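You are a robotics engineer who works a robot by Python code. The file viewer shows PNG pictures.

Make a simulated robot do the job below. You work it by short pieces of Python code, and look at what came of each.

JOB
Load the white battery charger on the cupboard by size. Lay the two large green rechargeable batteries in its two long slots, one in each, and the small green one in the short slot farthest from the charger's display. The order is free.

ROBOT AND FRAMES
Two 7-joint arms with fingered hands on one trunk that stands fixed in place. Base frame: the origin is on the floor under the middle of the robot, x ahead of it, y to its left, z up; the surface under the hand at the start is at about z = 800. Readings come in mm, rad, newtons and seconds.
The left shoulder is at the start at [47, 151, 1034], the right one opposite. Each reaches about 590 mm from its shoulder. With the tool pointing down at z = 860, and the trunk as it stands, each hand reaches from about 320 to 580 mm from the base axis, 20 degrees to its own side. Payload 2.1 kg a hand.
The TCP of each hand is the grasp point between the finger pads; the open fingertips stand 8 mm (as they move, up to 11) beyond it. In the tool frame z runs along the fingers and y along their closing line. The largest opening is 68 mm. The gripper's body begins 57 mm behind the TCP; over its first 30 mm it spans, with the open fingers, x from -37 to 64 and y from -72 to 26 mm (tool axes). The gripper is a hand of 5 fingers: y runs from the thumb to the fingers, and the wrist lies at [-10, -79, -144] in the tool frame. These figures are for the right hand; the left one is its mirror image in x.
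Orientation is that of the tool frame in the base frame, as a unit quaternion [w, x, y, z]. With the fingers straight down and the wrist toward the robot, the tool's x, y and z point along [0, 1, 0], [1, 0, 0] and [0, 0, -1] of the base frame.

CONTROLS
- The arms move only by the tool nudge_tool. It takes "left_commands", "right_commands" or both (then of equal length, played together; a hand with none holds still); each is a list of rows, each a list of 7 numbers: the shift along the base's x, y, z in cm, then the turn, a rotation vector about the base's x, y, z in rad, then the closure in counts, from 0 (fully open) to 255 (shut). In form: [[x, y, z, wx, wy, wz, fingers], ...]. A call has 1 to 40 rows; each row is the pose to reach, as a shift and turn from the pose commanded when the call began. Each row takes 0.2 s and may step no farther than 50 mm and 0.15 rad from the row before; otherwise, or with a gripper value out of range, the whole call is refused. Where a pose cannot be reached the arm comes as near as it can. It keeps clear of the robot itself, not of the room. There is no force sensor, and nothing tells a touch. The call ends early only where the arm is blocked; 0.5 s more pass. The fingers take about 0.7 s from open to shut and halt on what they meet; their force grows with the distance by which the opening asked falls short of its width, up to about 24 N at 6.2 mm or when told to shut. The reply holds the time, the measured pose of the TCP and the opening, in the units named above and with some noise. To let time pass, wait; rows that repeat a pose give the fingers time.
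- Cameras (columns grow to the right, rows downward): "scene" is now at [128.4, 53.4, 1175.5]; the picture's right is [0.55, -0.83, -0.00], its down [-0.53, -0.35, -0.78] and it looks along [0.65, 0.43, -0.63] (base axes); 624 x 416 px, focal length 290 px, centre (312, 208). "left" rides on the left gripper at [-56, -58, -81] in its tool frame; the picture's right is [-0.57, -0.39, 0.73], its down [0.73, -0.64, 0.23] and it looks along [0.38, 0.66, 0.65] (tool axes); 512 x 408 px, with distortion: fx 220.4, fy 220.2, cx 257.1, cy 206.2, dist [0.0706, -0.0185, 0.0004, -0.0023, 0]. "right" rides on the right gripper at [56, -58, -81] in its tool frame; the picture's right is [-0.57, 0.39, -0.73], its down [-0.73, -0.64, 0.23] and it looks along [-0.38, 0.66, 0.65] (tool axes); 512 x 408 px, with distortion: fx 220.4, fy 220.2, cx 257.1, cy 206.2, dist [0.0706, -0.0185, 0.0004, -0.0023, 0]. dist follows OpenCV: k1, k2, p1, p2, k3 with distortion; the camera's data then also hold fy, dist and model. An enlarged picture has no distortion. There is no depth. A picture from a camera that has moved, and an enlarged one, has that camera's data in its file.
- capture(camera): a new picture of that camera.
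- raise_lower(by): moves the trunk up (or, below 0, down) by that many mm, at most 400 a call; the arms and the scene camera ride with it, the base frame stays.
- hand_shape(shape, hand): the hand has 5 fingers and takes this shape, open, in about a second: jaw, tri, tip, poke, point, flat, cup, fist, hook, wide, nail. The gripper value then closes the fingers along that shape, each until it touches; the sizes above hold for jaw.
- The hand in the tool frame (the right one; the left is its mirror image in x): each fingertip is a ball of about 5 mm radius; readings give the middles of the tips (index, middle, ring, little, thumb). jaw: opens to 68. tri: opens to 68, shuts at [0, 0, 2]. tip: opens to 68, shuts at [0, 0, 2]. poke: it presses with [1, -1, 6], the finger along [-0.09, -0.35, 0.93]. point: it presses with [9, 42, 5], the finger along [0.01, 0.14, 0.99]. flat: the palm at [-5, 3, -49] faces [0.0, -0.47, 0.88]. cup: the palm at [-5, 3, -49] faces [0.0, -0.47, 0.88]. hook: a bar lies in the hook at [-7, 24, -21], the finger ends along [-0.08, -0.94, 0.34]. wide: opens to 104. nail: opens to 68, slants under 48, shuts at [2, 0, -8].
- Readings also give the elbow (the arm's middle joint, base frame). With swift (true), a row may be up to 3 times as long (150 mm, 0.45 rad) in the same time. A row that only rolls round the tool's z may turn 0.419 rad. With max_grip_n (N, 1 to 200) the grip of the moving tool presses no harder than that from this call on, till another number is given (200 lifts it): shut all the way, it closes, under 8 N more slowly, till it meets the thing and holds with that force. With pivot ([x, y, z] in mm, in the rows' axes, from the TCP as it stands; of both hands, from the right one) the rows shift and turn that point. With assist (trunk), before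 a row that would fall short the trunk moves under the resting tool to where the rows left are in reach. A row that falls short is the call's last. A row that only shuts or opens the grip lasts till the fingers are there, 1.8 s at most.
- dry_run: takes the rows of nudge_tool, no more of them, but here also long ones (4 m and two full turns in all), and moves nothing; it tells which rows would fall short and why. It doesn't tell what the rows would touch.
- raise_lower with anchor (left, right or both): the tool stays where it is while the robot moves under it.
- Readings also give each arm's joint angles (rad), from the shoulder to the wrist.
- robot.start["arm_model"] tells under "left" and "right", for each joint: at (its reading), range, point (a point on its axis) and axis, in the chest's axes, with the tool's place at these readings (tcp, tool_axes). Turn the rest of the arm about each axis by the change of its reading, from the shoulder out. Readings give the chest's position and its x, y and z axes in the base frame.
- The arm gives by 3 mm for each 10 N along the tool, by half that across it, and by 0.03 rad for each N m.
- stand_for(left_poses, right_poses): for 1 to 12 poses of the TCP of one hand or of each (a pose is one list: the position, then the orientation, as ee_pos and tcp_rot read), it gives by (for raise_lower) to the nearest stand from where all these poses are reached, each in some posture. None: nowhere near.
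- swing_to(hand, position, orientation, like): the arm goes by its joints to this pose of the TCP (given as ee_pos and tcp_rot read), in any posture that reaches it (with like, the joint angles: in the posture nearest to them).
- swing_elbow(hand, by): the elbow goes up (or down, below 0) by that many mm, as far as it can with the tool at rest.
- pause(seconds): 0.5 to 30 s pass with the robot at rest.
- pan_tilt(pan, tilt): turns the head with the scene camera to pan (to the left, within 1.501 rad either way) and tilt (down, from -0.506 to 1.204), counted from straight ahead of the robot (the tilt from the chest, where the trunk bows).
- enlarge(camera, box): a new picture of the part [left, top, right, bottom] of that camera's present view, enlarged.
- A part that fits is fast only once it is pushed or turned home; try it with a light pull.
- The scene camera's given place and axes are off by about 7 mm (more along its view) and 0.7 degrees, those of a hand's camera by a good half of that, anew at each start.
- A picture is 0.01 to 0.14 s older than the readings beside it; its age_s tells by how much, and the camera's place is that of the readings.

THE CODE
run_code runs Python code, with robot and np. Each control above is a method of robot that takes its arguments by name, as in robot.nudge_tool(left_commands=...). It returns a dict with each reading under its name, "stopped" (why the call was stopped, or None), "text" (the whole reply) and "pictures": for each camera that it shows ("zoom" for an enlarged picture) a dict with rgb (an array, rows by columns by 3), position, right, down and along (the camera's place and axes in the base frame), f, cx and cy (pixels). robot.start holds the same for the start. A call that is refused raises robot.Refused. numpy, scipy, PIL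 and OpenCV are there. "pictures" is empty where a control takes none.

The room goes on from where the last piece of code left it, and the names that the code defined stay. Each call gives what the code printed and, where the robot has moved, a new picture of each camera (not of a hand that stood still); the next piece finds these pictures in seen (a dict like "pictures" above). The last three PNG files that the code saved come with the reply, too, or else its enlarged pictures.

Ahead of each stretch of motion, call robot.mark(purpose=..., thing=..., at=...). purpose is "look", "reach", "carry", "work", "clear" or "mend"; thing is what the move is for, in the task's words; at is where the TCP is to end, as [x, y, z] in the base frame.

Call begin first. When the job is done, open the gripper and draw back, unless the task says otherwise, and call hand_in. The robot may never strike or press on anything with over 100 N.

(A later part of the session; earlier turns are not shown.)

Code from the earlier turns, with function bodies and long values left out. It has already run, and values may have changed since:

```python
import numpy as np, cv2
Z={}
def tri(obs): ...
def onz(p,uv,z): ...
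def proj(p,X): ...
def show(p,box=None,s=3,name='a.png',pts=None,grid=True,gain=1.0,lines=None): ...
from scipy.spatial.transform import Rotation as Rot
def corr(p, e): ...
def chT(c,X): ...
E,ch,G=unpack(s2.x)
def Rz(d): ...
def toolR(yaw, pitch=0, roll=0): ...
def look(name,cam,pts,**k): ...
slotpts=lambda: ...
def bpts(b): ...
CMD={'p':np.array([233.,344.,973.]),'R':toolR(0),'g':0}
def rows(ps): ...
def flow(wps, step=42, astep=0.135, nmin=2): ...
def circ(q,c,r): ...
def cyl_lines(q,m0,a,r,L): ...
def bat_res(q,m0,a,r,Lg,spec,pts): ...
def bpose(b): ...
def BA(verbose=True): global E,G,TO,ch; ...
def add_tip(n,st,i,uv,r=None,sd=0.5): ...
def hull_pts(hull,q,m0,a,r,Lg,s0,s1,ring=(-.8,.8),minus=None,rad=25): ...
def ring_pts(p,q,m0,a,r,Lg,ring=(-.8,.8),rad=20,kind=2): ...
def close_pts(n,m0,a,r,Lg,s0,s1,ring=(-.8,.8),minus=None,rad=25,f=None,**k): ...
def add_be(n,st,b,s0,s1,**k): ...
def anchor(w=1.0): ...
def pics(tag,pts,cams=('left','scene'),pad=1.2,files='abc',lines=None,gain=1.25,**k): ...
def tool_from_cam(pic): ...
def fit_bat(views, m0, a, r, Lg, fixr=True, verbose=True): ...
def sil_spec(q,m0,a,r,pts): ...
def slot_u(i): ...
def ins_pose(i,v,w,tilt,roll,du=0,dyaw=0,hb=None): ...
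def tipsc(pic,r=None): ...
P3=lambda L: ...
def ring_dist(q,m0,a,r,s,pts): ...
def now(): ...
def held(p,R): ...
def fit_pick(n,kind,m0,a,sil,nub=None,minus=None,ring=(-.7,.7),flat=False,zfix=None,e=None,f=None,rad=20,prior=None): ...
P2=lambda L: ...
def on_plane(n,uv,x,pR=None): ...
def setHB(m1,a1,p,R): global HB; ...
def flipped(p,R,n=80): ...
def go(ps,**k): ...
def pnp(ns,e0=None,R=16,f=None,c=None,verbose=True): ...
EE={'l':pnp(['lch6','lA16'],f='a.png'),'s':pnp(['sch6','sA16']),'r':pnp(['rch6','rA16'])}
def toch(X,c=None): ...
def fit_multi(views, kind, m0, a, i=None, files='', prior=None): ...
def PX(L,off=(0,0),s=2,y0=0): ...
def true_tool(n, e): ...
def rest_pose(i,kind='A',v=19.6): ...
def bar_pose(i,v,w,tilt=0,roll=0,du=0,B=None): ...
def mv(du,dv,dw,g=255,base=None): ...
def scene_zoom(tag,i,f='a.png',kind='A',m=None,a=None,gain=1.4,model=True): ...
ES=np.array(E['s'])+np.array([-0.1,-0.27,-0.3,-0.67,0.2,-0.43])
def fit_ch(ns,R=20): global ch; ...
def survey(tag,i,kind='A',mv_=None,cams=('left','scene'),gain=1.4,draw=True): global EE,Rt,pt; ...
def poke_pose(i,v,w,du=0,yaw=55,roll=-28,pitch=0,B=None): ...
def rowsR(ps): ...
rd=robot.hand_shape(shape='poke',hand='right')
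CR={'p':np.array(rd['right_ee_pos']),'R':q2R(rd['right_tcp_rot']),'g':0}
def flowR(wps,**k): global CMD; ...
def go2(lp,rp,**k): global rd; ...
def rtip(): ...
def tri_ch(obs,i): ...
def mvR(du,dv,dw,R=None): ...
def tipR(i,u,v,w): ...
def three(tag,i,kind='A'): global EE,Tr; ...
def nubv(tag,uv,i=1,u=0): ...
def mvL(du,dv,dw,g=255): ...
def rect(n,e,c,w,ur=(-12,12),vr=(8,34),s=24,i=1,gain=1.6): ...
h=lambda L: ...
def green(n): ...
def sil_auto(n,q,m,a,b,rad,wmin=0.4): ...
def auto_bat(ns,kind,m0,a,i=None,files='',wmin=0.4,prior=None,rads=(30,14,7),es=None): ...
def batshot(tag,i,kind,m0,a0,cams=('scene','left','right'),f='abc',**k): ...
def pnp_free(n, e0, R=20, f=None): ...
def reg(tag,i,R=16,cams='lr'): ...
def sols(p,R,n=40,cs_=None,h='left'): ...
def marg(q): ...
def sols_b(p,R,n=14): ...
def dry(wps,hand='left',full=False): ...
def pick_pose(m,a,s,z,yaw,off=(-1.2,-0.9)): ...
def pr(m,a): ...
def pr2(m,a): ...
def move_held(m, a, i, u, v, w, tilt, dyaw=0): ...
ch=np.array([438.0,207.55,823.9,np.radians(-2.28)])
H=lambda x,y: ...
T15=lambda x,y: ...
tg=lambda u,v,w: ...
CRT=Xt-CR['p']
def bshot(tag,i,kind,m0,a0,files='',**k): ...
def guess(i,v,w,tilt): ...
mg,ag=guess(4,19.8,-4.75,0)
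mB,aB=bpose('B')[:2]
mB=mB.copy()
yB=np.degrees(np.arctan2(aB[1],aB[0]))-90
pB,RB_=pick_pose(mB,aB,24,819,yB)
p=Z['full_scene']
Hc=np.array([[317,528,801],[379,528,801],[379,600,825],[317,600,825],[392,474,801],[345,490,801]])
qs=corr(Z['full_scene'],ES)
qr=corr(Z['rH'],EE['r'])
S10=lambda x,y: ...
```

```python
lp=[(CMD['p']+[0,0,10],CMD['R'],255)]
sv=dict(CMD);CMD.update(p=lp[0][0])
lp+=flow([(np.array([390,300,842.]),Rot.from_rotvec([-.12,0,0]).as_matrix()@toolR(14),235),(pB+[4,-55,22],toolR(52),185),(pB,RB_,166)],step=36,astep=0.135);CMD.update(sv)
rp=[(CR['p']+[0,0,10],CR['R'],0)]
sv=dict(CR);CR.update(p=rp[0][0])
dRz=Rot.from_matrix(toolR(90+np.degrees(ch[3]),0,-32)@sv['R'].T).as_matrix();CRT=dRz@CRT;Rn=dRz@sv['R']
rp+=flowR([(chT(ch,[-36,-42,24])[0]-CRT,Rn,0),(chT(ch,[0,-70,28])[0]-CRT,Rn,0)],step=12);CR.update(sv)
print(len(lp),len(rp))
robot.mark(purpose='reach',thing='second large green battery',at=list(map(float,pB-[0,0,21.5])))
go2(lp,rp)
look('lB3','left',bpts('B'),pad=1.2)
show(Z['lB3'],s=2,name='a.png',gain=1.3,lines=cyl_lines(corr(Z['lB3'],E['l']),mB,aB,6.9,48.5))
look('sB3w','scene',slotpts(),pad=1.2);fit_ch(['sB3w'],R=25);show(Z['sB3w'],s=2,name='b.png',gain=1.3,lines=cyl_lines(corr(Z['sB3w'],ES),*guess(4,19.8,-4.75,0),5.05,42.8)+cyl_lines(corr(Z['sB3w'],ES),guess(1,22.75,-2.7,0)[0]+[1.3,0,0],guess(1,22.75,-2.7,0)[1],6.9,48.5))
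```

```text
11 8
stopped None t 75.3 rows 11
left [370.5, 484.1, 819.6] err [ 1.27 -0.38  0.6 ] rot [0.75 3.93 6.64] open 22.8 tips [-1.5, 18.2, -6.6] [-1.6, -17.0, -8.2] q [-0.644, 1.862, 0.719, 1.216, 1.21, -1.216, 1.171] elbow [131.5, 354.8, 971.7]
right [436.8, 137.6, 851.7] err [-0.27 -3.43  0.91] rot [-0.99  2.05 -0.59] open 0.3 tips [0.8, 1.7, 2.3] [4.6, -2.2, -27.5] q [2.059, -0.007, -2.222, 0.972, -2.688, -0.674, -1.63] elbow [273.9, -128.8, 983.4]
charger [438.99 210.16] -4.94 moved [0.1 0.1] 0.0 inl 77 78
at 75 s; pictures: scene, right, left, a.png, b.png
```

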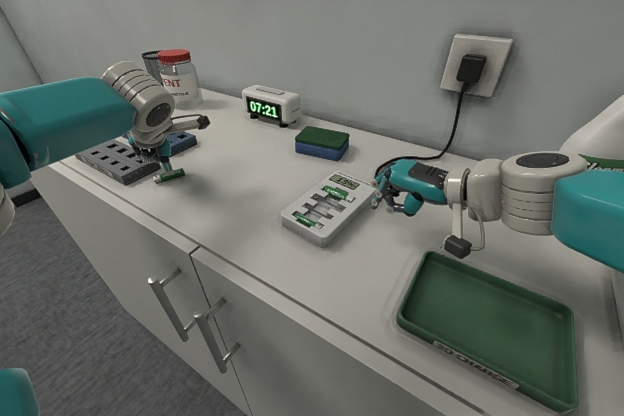

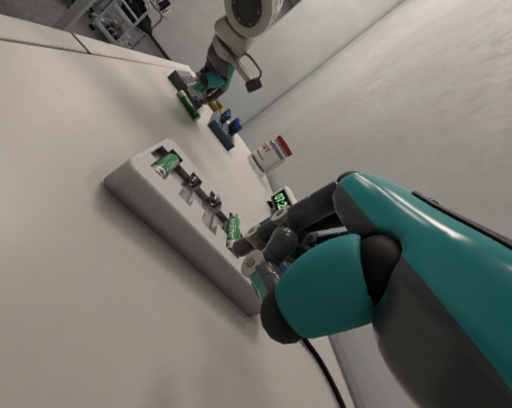

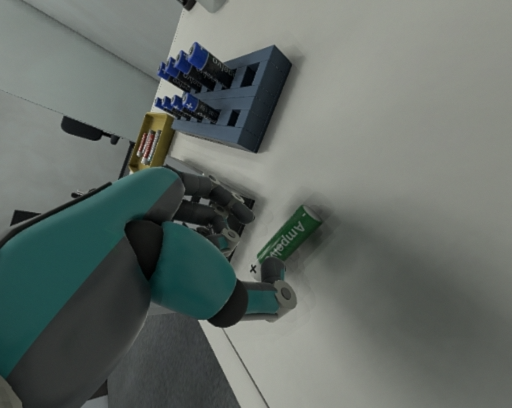

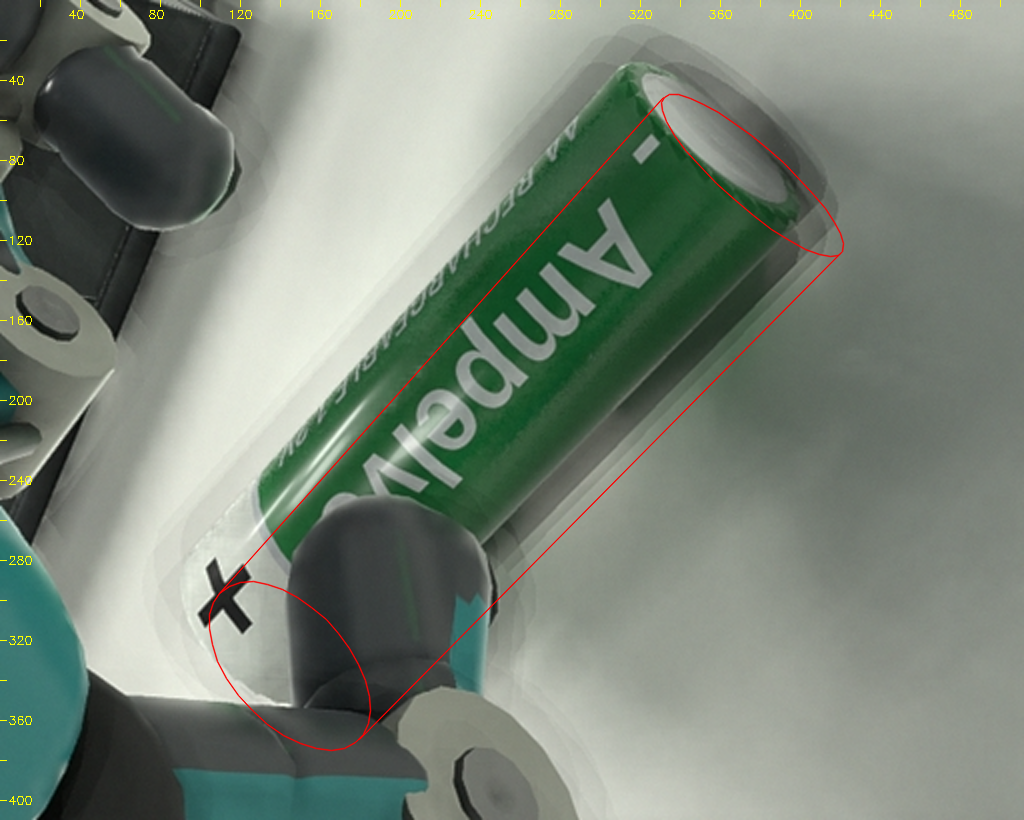

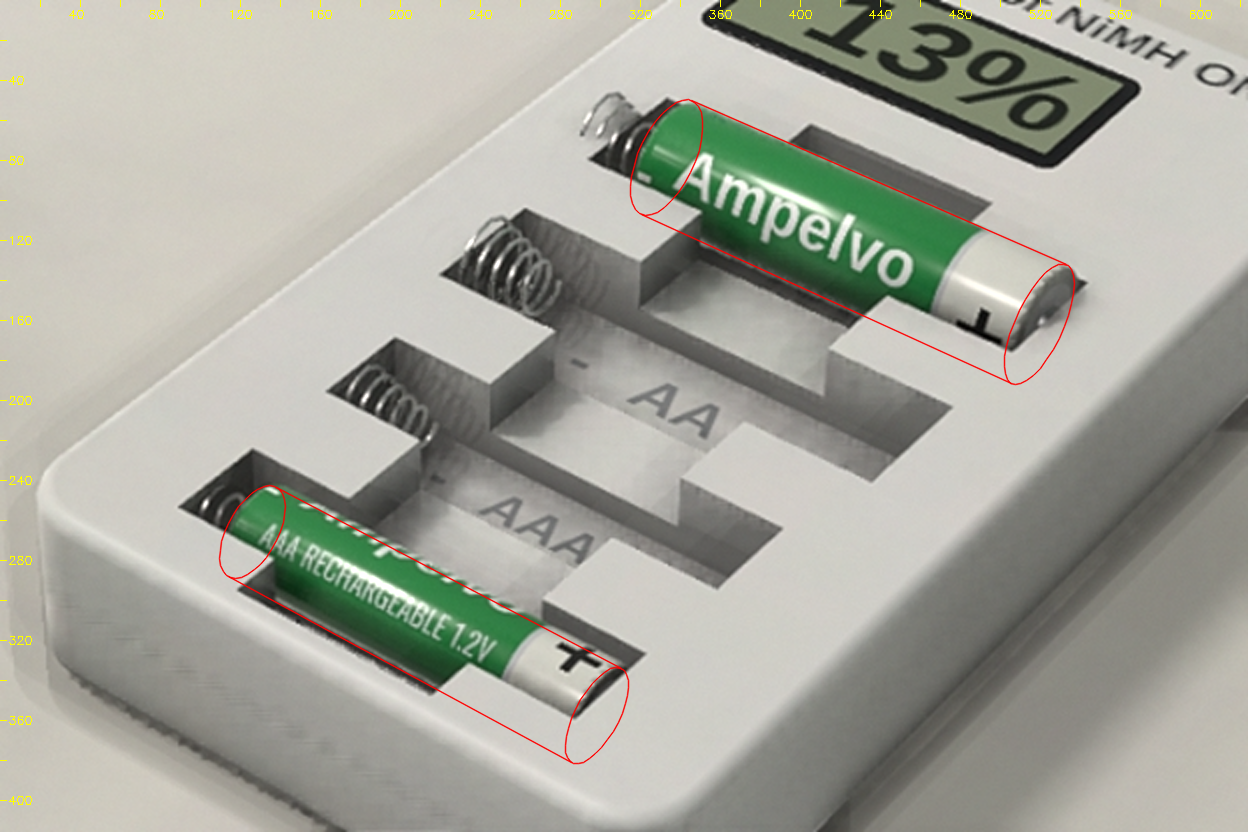

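```python
n='lB3';q=corr(Z[n],E['l'])
m1,a1=fit_pick(n,'A',mB+[0,3,0],aB,h([(615,70),(500,196),(380,335),(262,472),(795,232),(700,322),(600,420),(485,535)]),flat=True,ring=(-.9,-.3),f='a.png',prior=lambda m,a:(proj(q,m)[0]-np.array(H(719,139)))/0.8)
p_,R_=tool_from_cam(Z[n]);print('tool',p_,p_-CMD['p'])
print('in tool: minus',R_.T@(m1-p_),'axis',R_.T@a1,'mid',R_.T@(m1+a1*24.3-p_))
```

```text
lB3 mid [370.64 485.19 811.59] yaw 157.29 tilt 0.0 res 3.7 sd [0.22 0.53 0.76] [ 0.33 11.46]
tool [370.77 486.7  821.07] [1.54 2.22 2.07]
in tool: minus [-25.31  -2.1    9.37] axis [1.   0.03 0.  ] mid [-1.02 -1.44  9.48]
at 75 s; pictures: a.png
```

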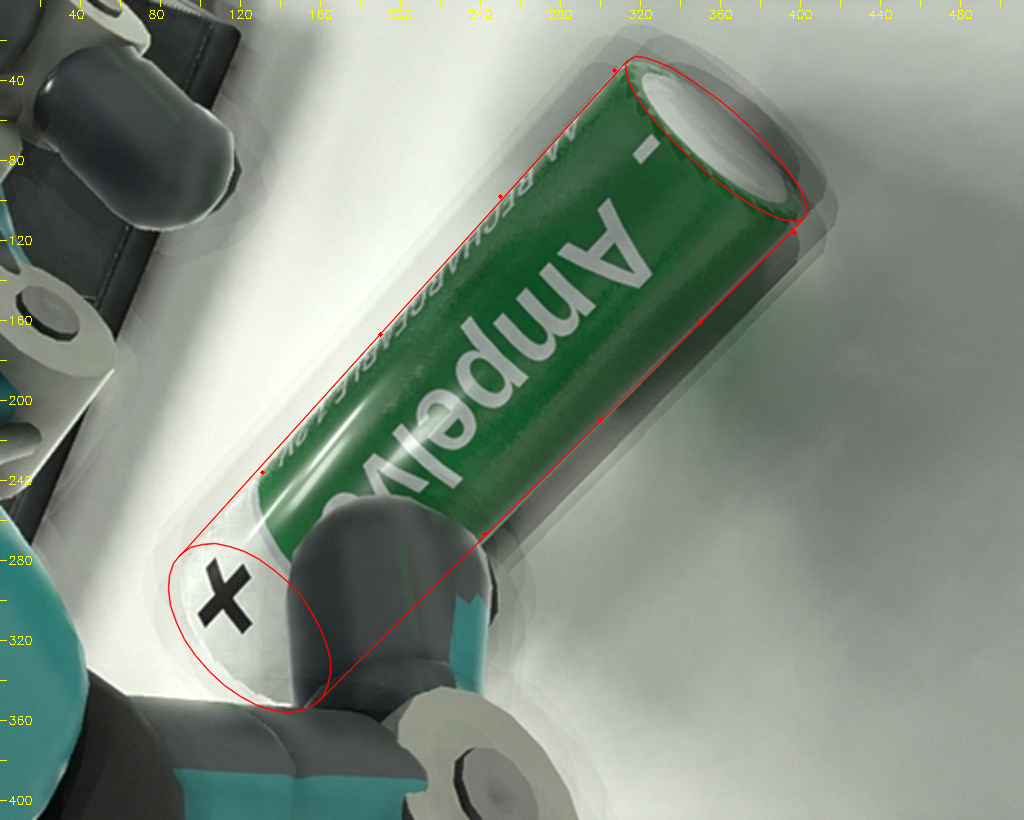

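```python
p0=CMD['p'].copy();R=CMD['R'];p0=p0+R@np.array([0.5,-0.5,0])
robot.mark(purpose='reach',thing='second large green battery',at=list(map(float,p0-[0,0,21])))
go([(p0-[0,0,11],R,166),(p0-[0,0,18.5],R,166),(p0-[0,0,21],R,166),(p0-[0,0,21],R,255)],max_grip_n=5)
look('lB4','left',bpts('B'),pad=1.25);look('sB4','scene',np.r_[bpts('B'),[pB+[0,-25,15],pB+[0,25,15]]],pad=1.1,minw=45)
show(Z['lB4'],s=2,name='a.png',gain=1.3);show(Z['sB4'],s=2,name='b.png',gain=1.3,lines=cyl_lines(corr(Z['sB4'],ES),mB,aB,6.9,48.5))
```

```text
stopped None t 77.4 pos [369.8, 482.6, 797.0] err [ 1.22 -1.6  -1.  ] roterr [1.12 5.89 6.64] open 9.1
 tips [-1.0, 7.8, -6.8] [-0.6, -11.5, -7.8] q [-0.7, 1.855, 0.696, 1.232, 1.201, -1.154, 1.222] elbow [134.6, 353.3, 968.2] chest [46.8, 2.9, 936.2]
at 77 s; pictures: scene, left, a.png, b.png
```

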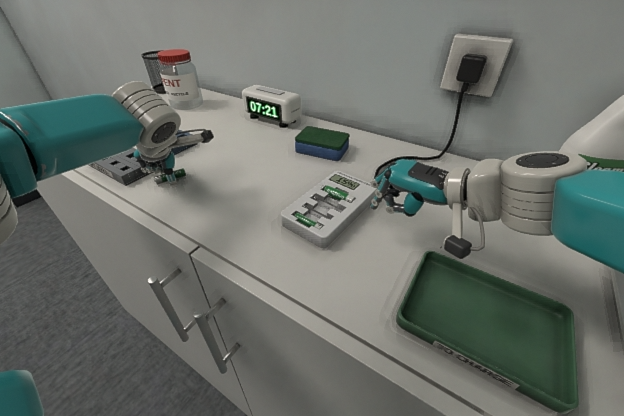

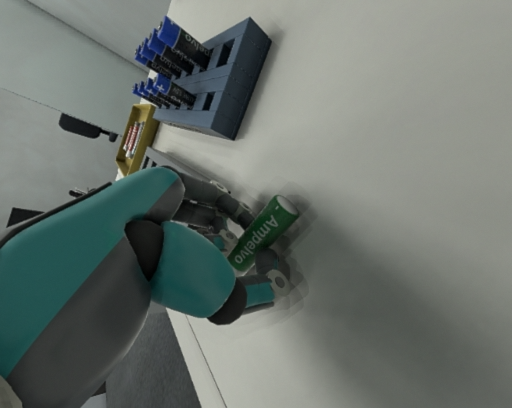

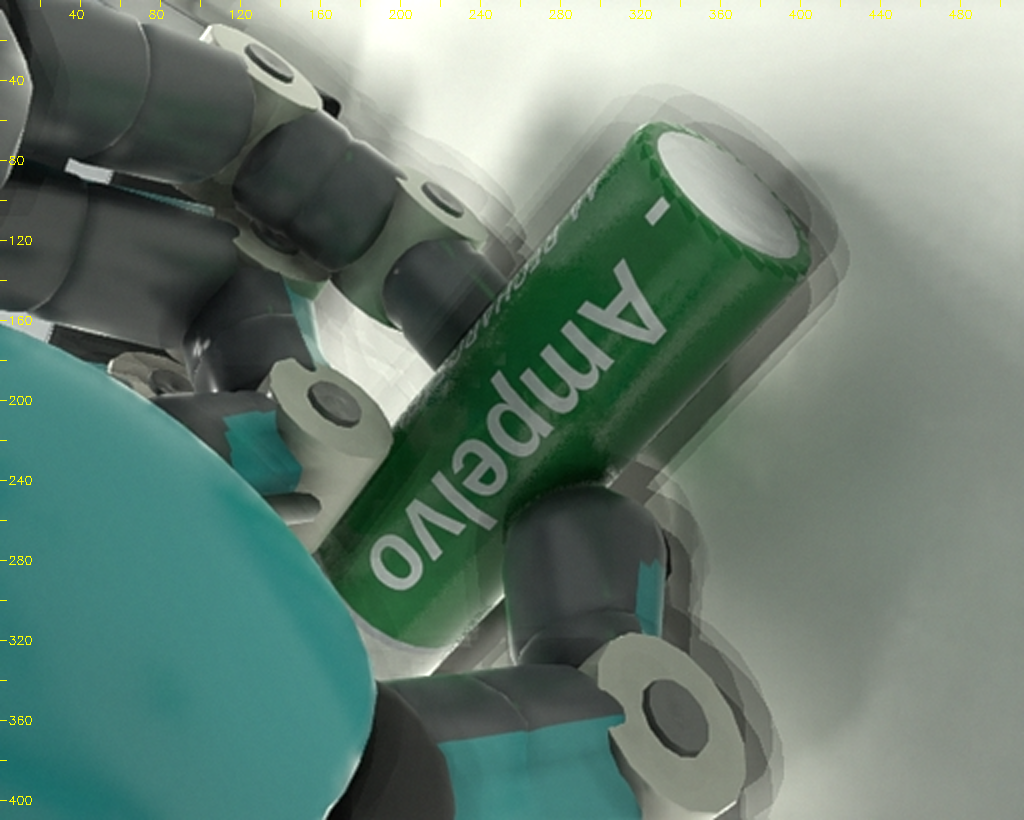

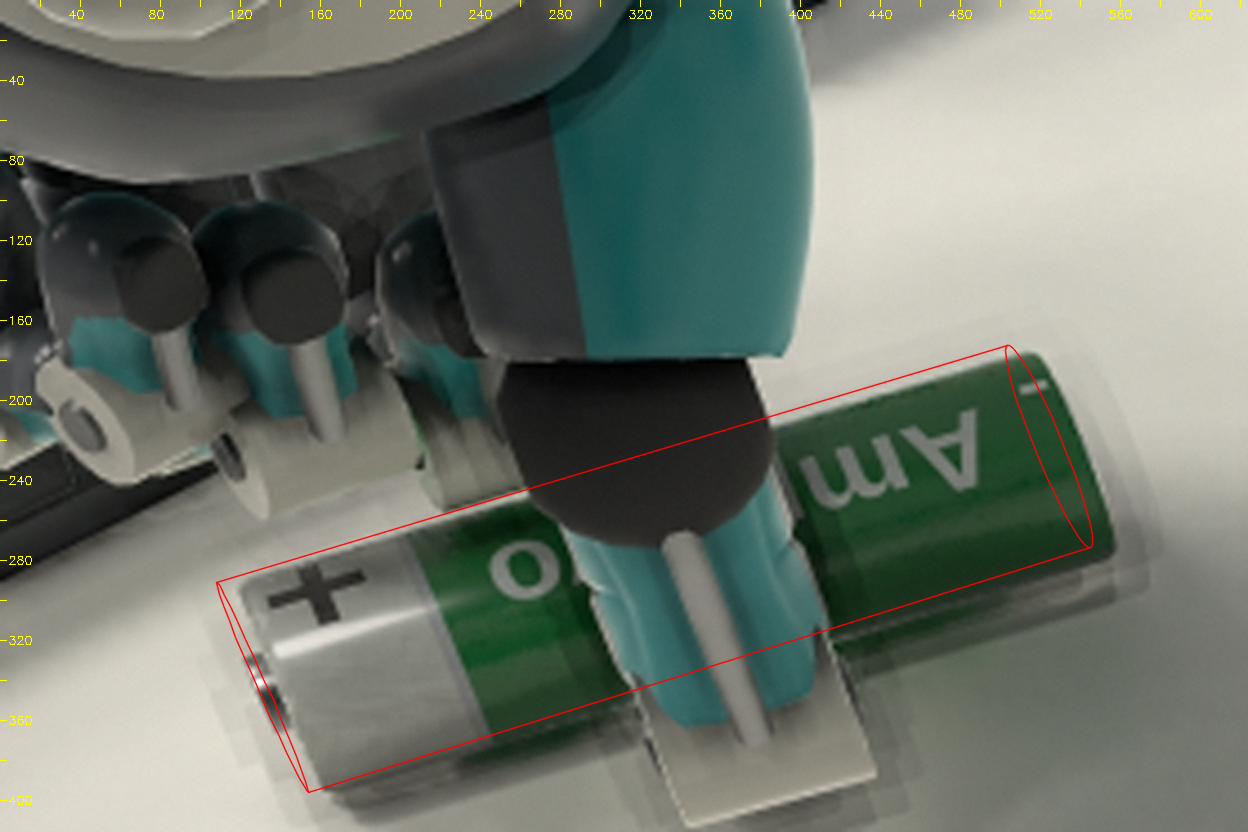

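```python
p0=CMD['p'].copy();R=CMD['R'];y1=118;site=np.array([398,332,798.3])
lp=[(p0+[0,0,7],R,255),(p0+[0,-1,15],R,255)]
sv=dict(CMD);CMD.update(p=lp[-1][0])
lp+=flow([(p0+[3,-18,28],toolR(73),255),(np.array([386,400,828.]),toolR(96),255),(site+[-1,8,17],toolR(y1-2),255),(site+[0,0,6],toolR(y1),255)],step=26,astep=0.12);CMD.update(sv)
print(len(lp))
robot.mark(purpose='carry',thing='second large green battery (set down to turn its plus end toward the plus plate)',at=list(map(float,site)))
go(lp)
R=CMD['R'];P_=CMD['p']+np.array([R@np.array(x) for x in ([28,-2,-10],[-30,-2,-10],[0,10,-10],[0,-16,-10],[0,0,5])])
look('lB5','left',P_,pad=1.15);look('sB5','scene',P_,pad=1.5,minw=45)
show(Z['lB5'],s=2,name='a.png',gain=1.3);show(Z['sB5'],s=2,name='b.png',gain=1.3)
```

```text
10
stopped None t 79.9 pos [398.2, 330.7, 802.5] err [ 0.2 -1.3 -1.8] roterr [0.97 4.36 6.11] open 8.4
 tips [-1.3, 6.5, -7.6] [-0.6, -11.5, -7.8] q [-0.934, 2.405, 0.799, 1.196, 1.595, -1.752, 2.347] elbow [227.7, 285.0, 990.5] chest [47.8, 0.9, 936.0]
at 80 s; pictures: scene, left, a.png, b.png
```

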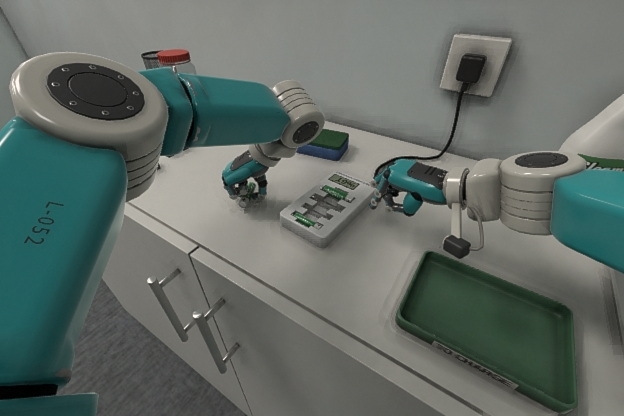

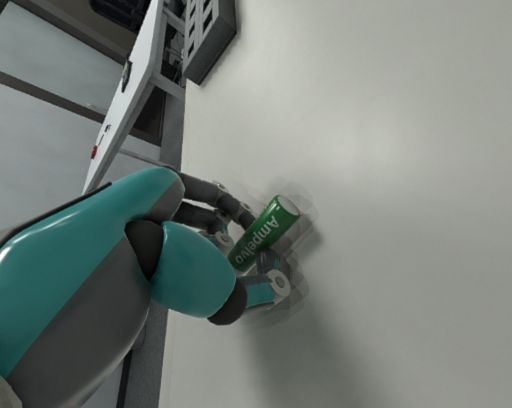

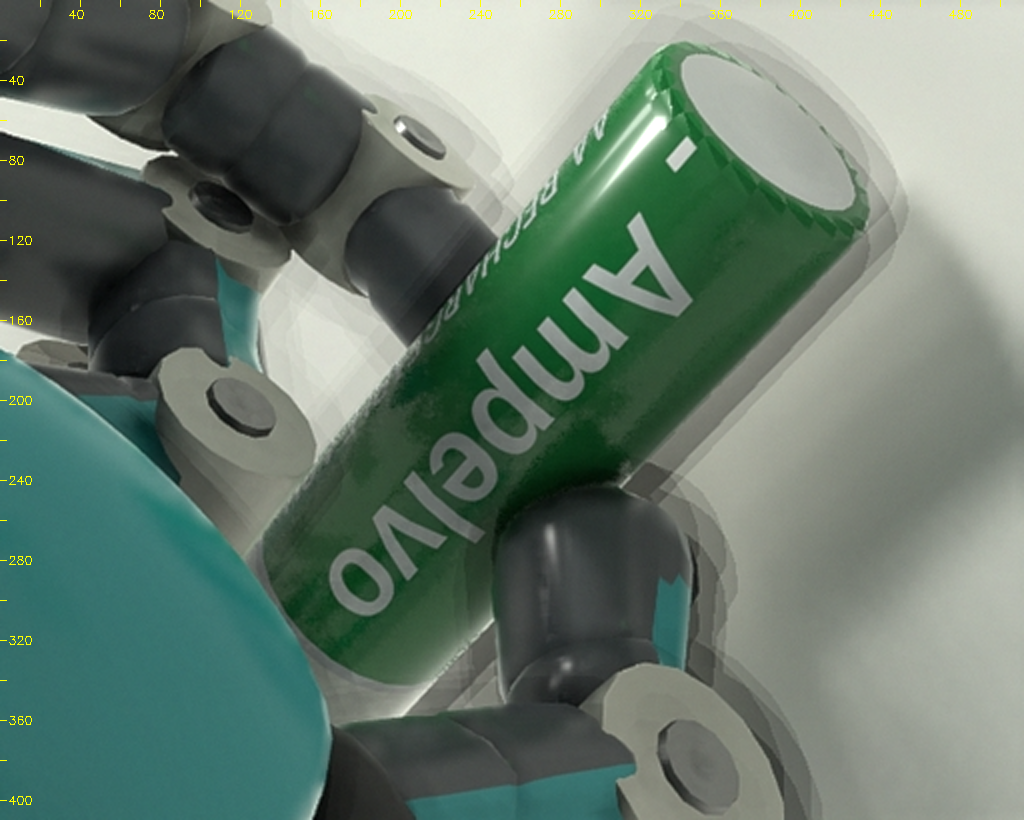

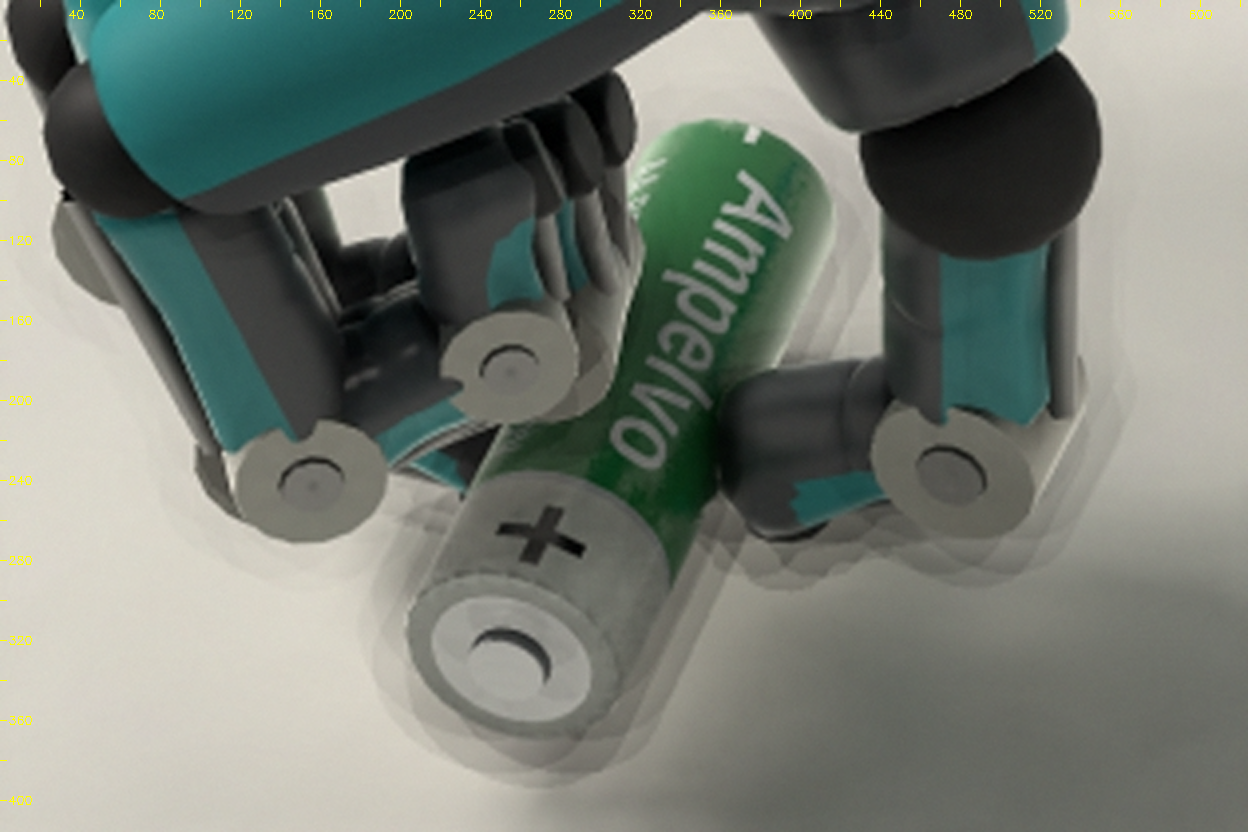

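```python
R=CMD['R'];s0=site-[0,0,0.2]
go([(s0+[0,0,2],R,255),(s0,R,255),(s0+[0,0,0.3],R,200)])
cB=s0+R@np.array([-1,-2.4,0]);y2=y1-180
R2=toolR(y2);p2=cB-R2@np.array([-1.5,-1.2,0]);p2[2]=817.5
sh=R@np.array([0,-1.2,0])
lp=[(s0+sh+[0,0,2.5],R,172),(s0+sh+[0,0,10],R,166)]
sv=dict(CMD);CMD.update(p=lp[-1][0],g=166)
lp+=flow([(s0+[0,0,22],toolR(y1-10),166),((s0+p2)/2*[1,1,0]+[0,0,824],toolR(y1-90),166),(p2+[0,0,3],toolR(y2+14),166),(p2,R2,166)],astep=0.143);CMD.update(sv)
print(len(lp))
robot.mark(purpose='reach',thing='second large green battery, the other way round',at=list(map(float,p2-[0,0,19.5])))
go(lp)
aB2=Rz(y1+90)@np.array([1,0,0.]);mB2=np.r_[cB[:2],808]-aB2*24.3
PB=np.array([mB2-aB2*6,mB2+aB2*56])
look('lB6','left',PB,pad=1.2);look('sB6','scene',np.r_[PB,[p2+[0,25,20],p2+[0,-25,20]]],pad=1.2,minw=45)
show(Z['lB6'],s=2,name='a.png',gain=1.3,lines=cyl_lines(corr(Z['lB6'],E['l']),mB2,aB2,6.9,48.5));show(Z['sB6'],s=2,name='b.png',gain=1.3,lines=cyl_lines(corr(Z['sB6'],ES),mB2,aB2,6.9,48.5))
```

```text
stopped None t 81.4 pos [398.1, 330.5, 797.3] err [ 0.1 -1.5 -1.1] roterr [0.49 6.3  4.17] open 15.1
 tips [-1.9, 11.8, -6.7] [-0.7, -11.7, -7.6] q [-0.946, 2.407, 0.798, 1.199, 1.595, -1.742, 2.356] elbow [228.4, 285.9, 991.6] chest [47.7, 0.9, 936.0]
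25
stopped None t 86.7 pos [401.4, 329.0, 816.7] err [-0.5 -1.  -0.8] roterr [-5.34 -3.39  4.17] open 22.5
 tips [-0.6, 16.5, -6.7] [-1.4, -17.8, -7.6] q [-0.974, 2.047, 0.983, 0.941, 2.489, -1.349, -1.391] elbow [173.5, 336.3, 968.5] chest [48.2, 1.9, 937.5]
at 87 s; pictures: scene, left, a.png, b.png
```

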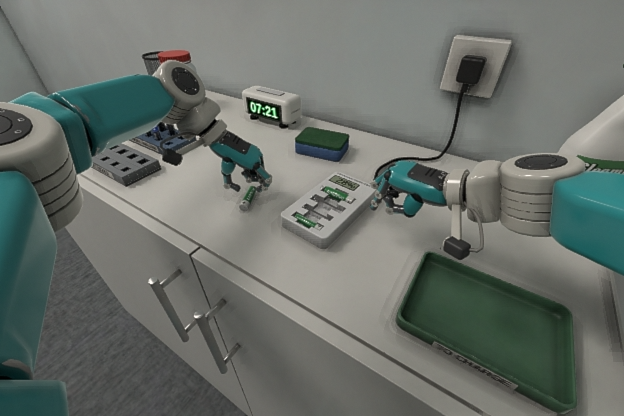

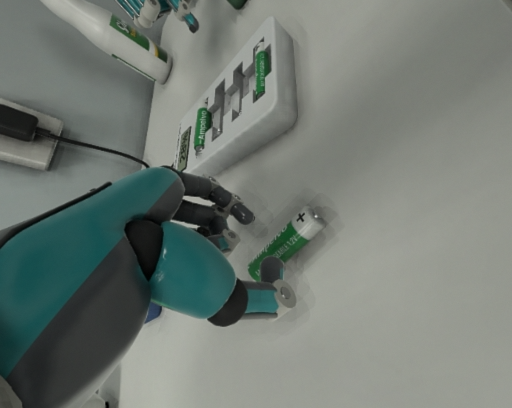

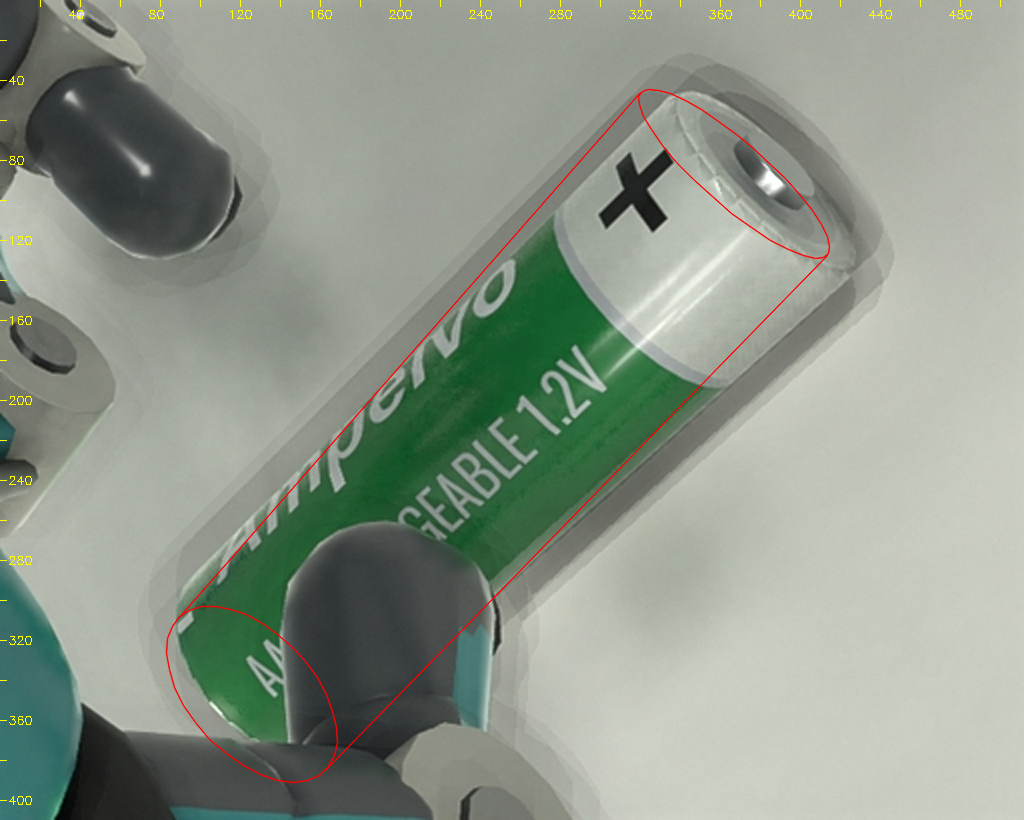

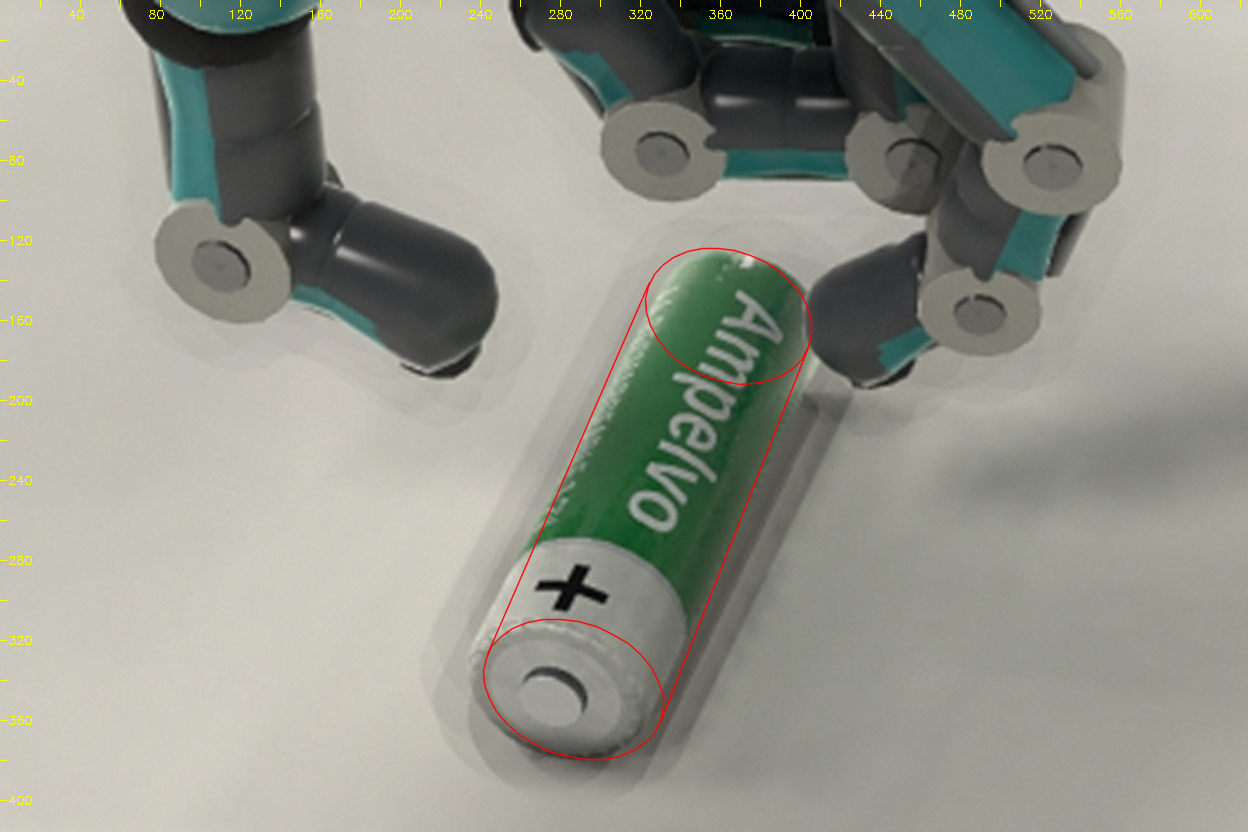

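```python
n='lB6';q=corr(Z[n],E['l'])
m1,a1=fit_pick(n,'A',mB2,aB2,h([(185,585),(300,468),(420,347),(552,217),(660,107),(730,392),(620,492),(510,590)]),nub=np.array(H(779,170)),minus=h([(178,630),(205,695),(250,738)]),flat=True,f='a.png')
p_,R_=tool_from_cam(Z[n]);print('tool',p_,p_-CMD['p'])
print('in tool: minus',R_.T@(m1-p_),'axis',R_.T@a1,'mid',R_.T@(m1+a1*24.3-p_))
qs=corr(Z['sB6'],ES);show(Z['sB6'],s=2,name='b.png',gain=1.3,lines=cyl_lines(qs,m1,a1,6.9,48.5)+[circ(qs,p_+R_@np.array(rd['left_fingertips'][j]),4.8) for j in (0,4)])
```

```text
lB6 mid [398.88 329.8  807.67] yaw -156.03 tilt 0.0 res 6.7 sd [0.23 0.12 0.29] [ 0.16 11.46]
tool [401.42 328.38 817.5 ] [-0.48 -1.62 -0.  ]
in tool: minus [23.23 -0.66  9.81] axis [-1.   -0.08 -0.  ] mid [-1.01 -2.49  9.81]
at 87 s; pictures: a.png, b.png
```

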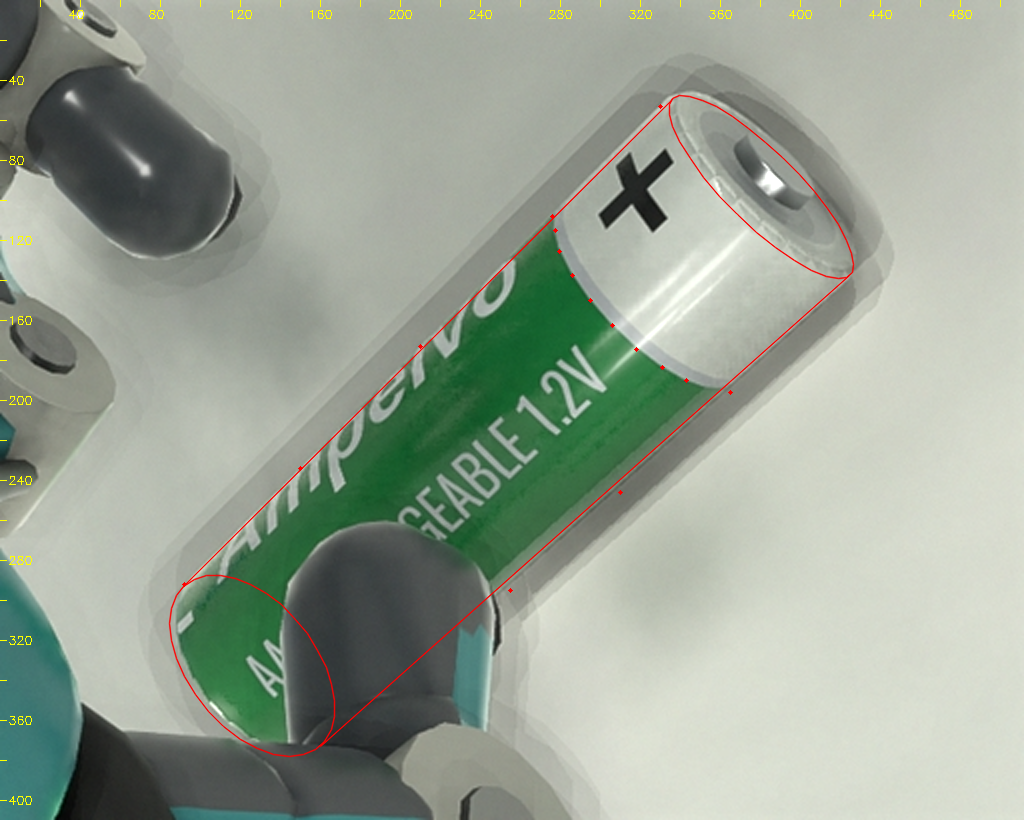

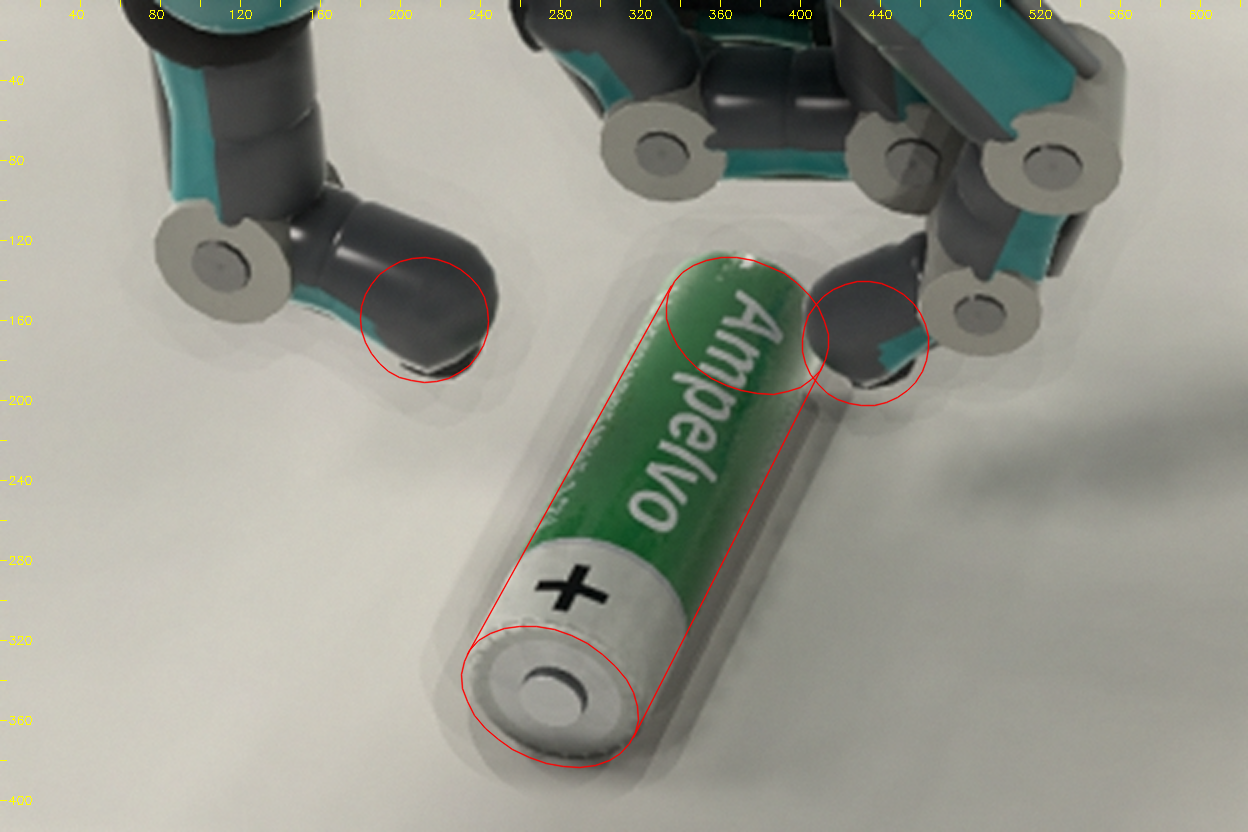

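```python
R=CMD['R'];p0=CMD['p']+R@np.array([2.3,-0.9,0]);R=Rz(-2)@R
robot.mark(purpose='reach',thing='second large green battery',at=list(map(float,p0-[0,0,19.7])))
go([(p0-[0,0,9],R,166),(p0-[0,0,17],R,166),(p0-[0,0,19.7],R,166),(p0-[0,0,19.7],R,255)],max_grip_n=5)
assert 7.5<rd['left_opening']<13
p0=CMD['p'].copy()
robot.mark(purpose='carry',thing='second large green battery',at=list(map(float,chT(ch,[0,-6,-4])[0])))
go([(p0+[0,0,7],R,255),(p0+[0,0,15],R,255),(p0+[0,0,23],R,255)])
P_=CMD['p']+np.array([R@np.array(x) for x in ([28,-2,-10],[-32,-2,-10],[0,10,-10],[0,-16,-10])])
look('lB7','left',P_,pad=1.15);look('sB7','scene',P_,pad=1.5,minw=45)
show(Z['lB7'],s=2,name='a.png',gain=1.3);show(Z['sB7'],s=2,name='b.png',gain=1.3)
```

```text
stopped None t 88.9 pos [402.3, 332.2, 798.4] err [-1.21  0.33  0.6 ] roterr [-5.84 -1.35  6.11] open 9.5
 tips [-1.8, 7.3, -8.1] [-0.2, -12.0, -8.0] q [-1.063, 2.075, 0.997, 0.871, 2.532, -1.351, -1.485] elbow [184.2, 333.7, 961.8] chest [48.1, 1.9, 937.5]
stopped None t 89.9 pos [403.5, 331.2, 820.6] err [-0.01 -0.67 -0.2 ] roterr [-5.84 -1.35  6.11] open 9.2
 tips [-1.8, 7.3, -8.1] [-0.2, -12.0, -8.0] q [-0.993, 2.08, 0.995, 0.866, 2.51, -1.405, -1.443] elbow [181.7, 332.6, 972.1] chest [48.0, 1.9, 937.5]
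at 90 s; pictures: scene, left, a.png, b.png
```

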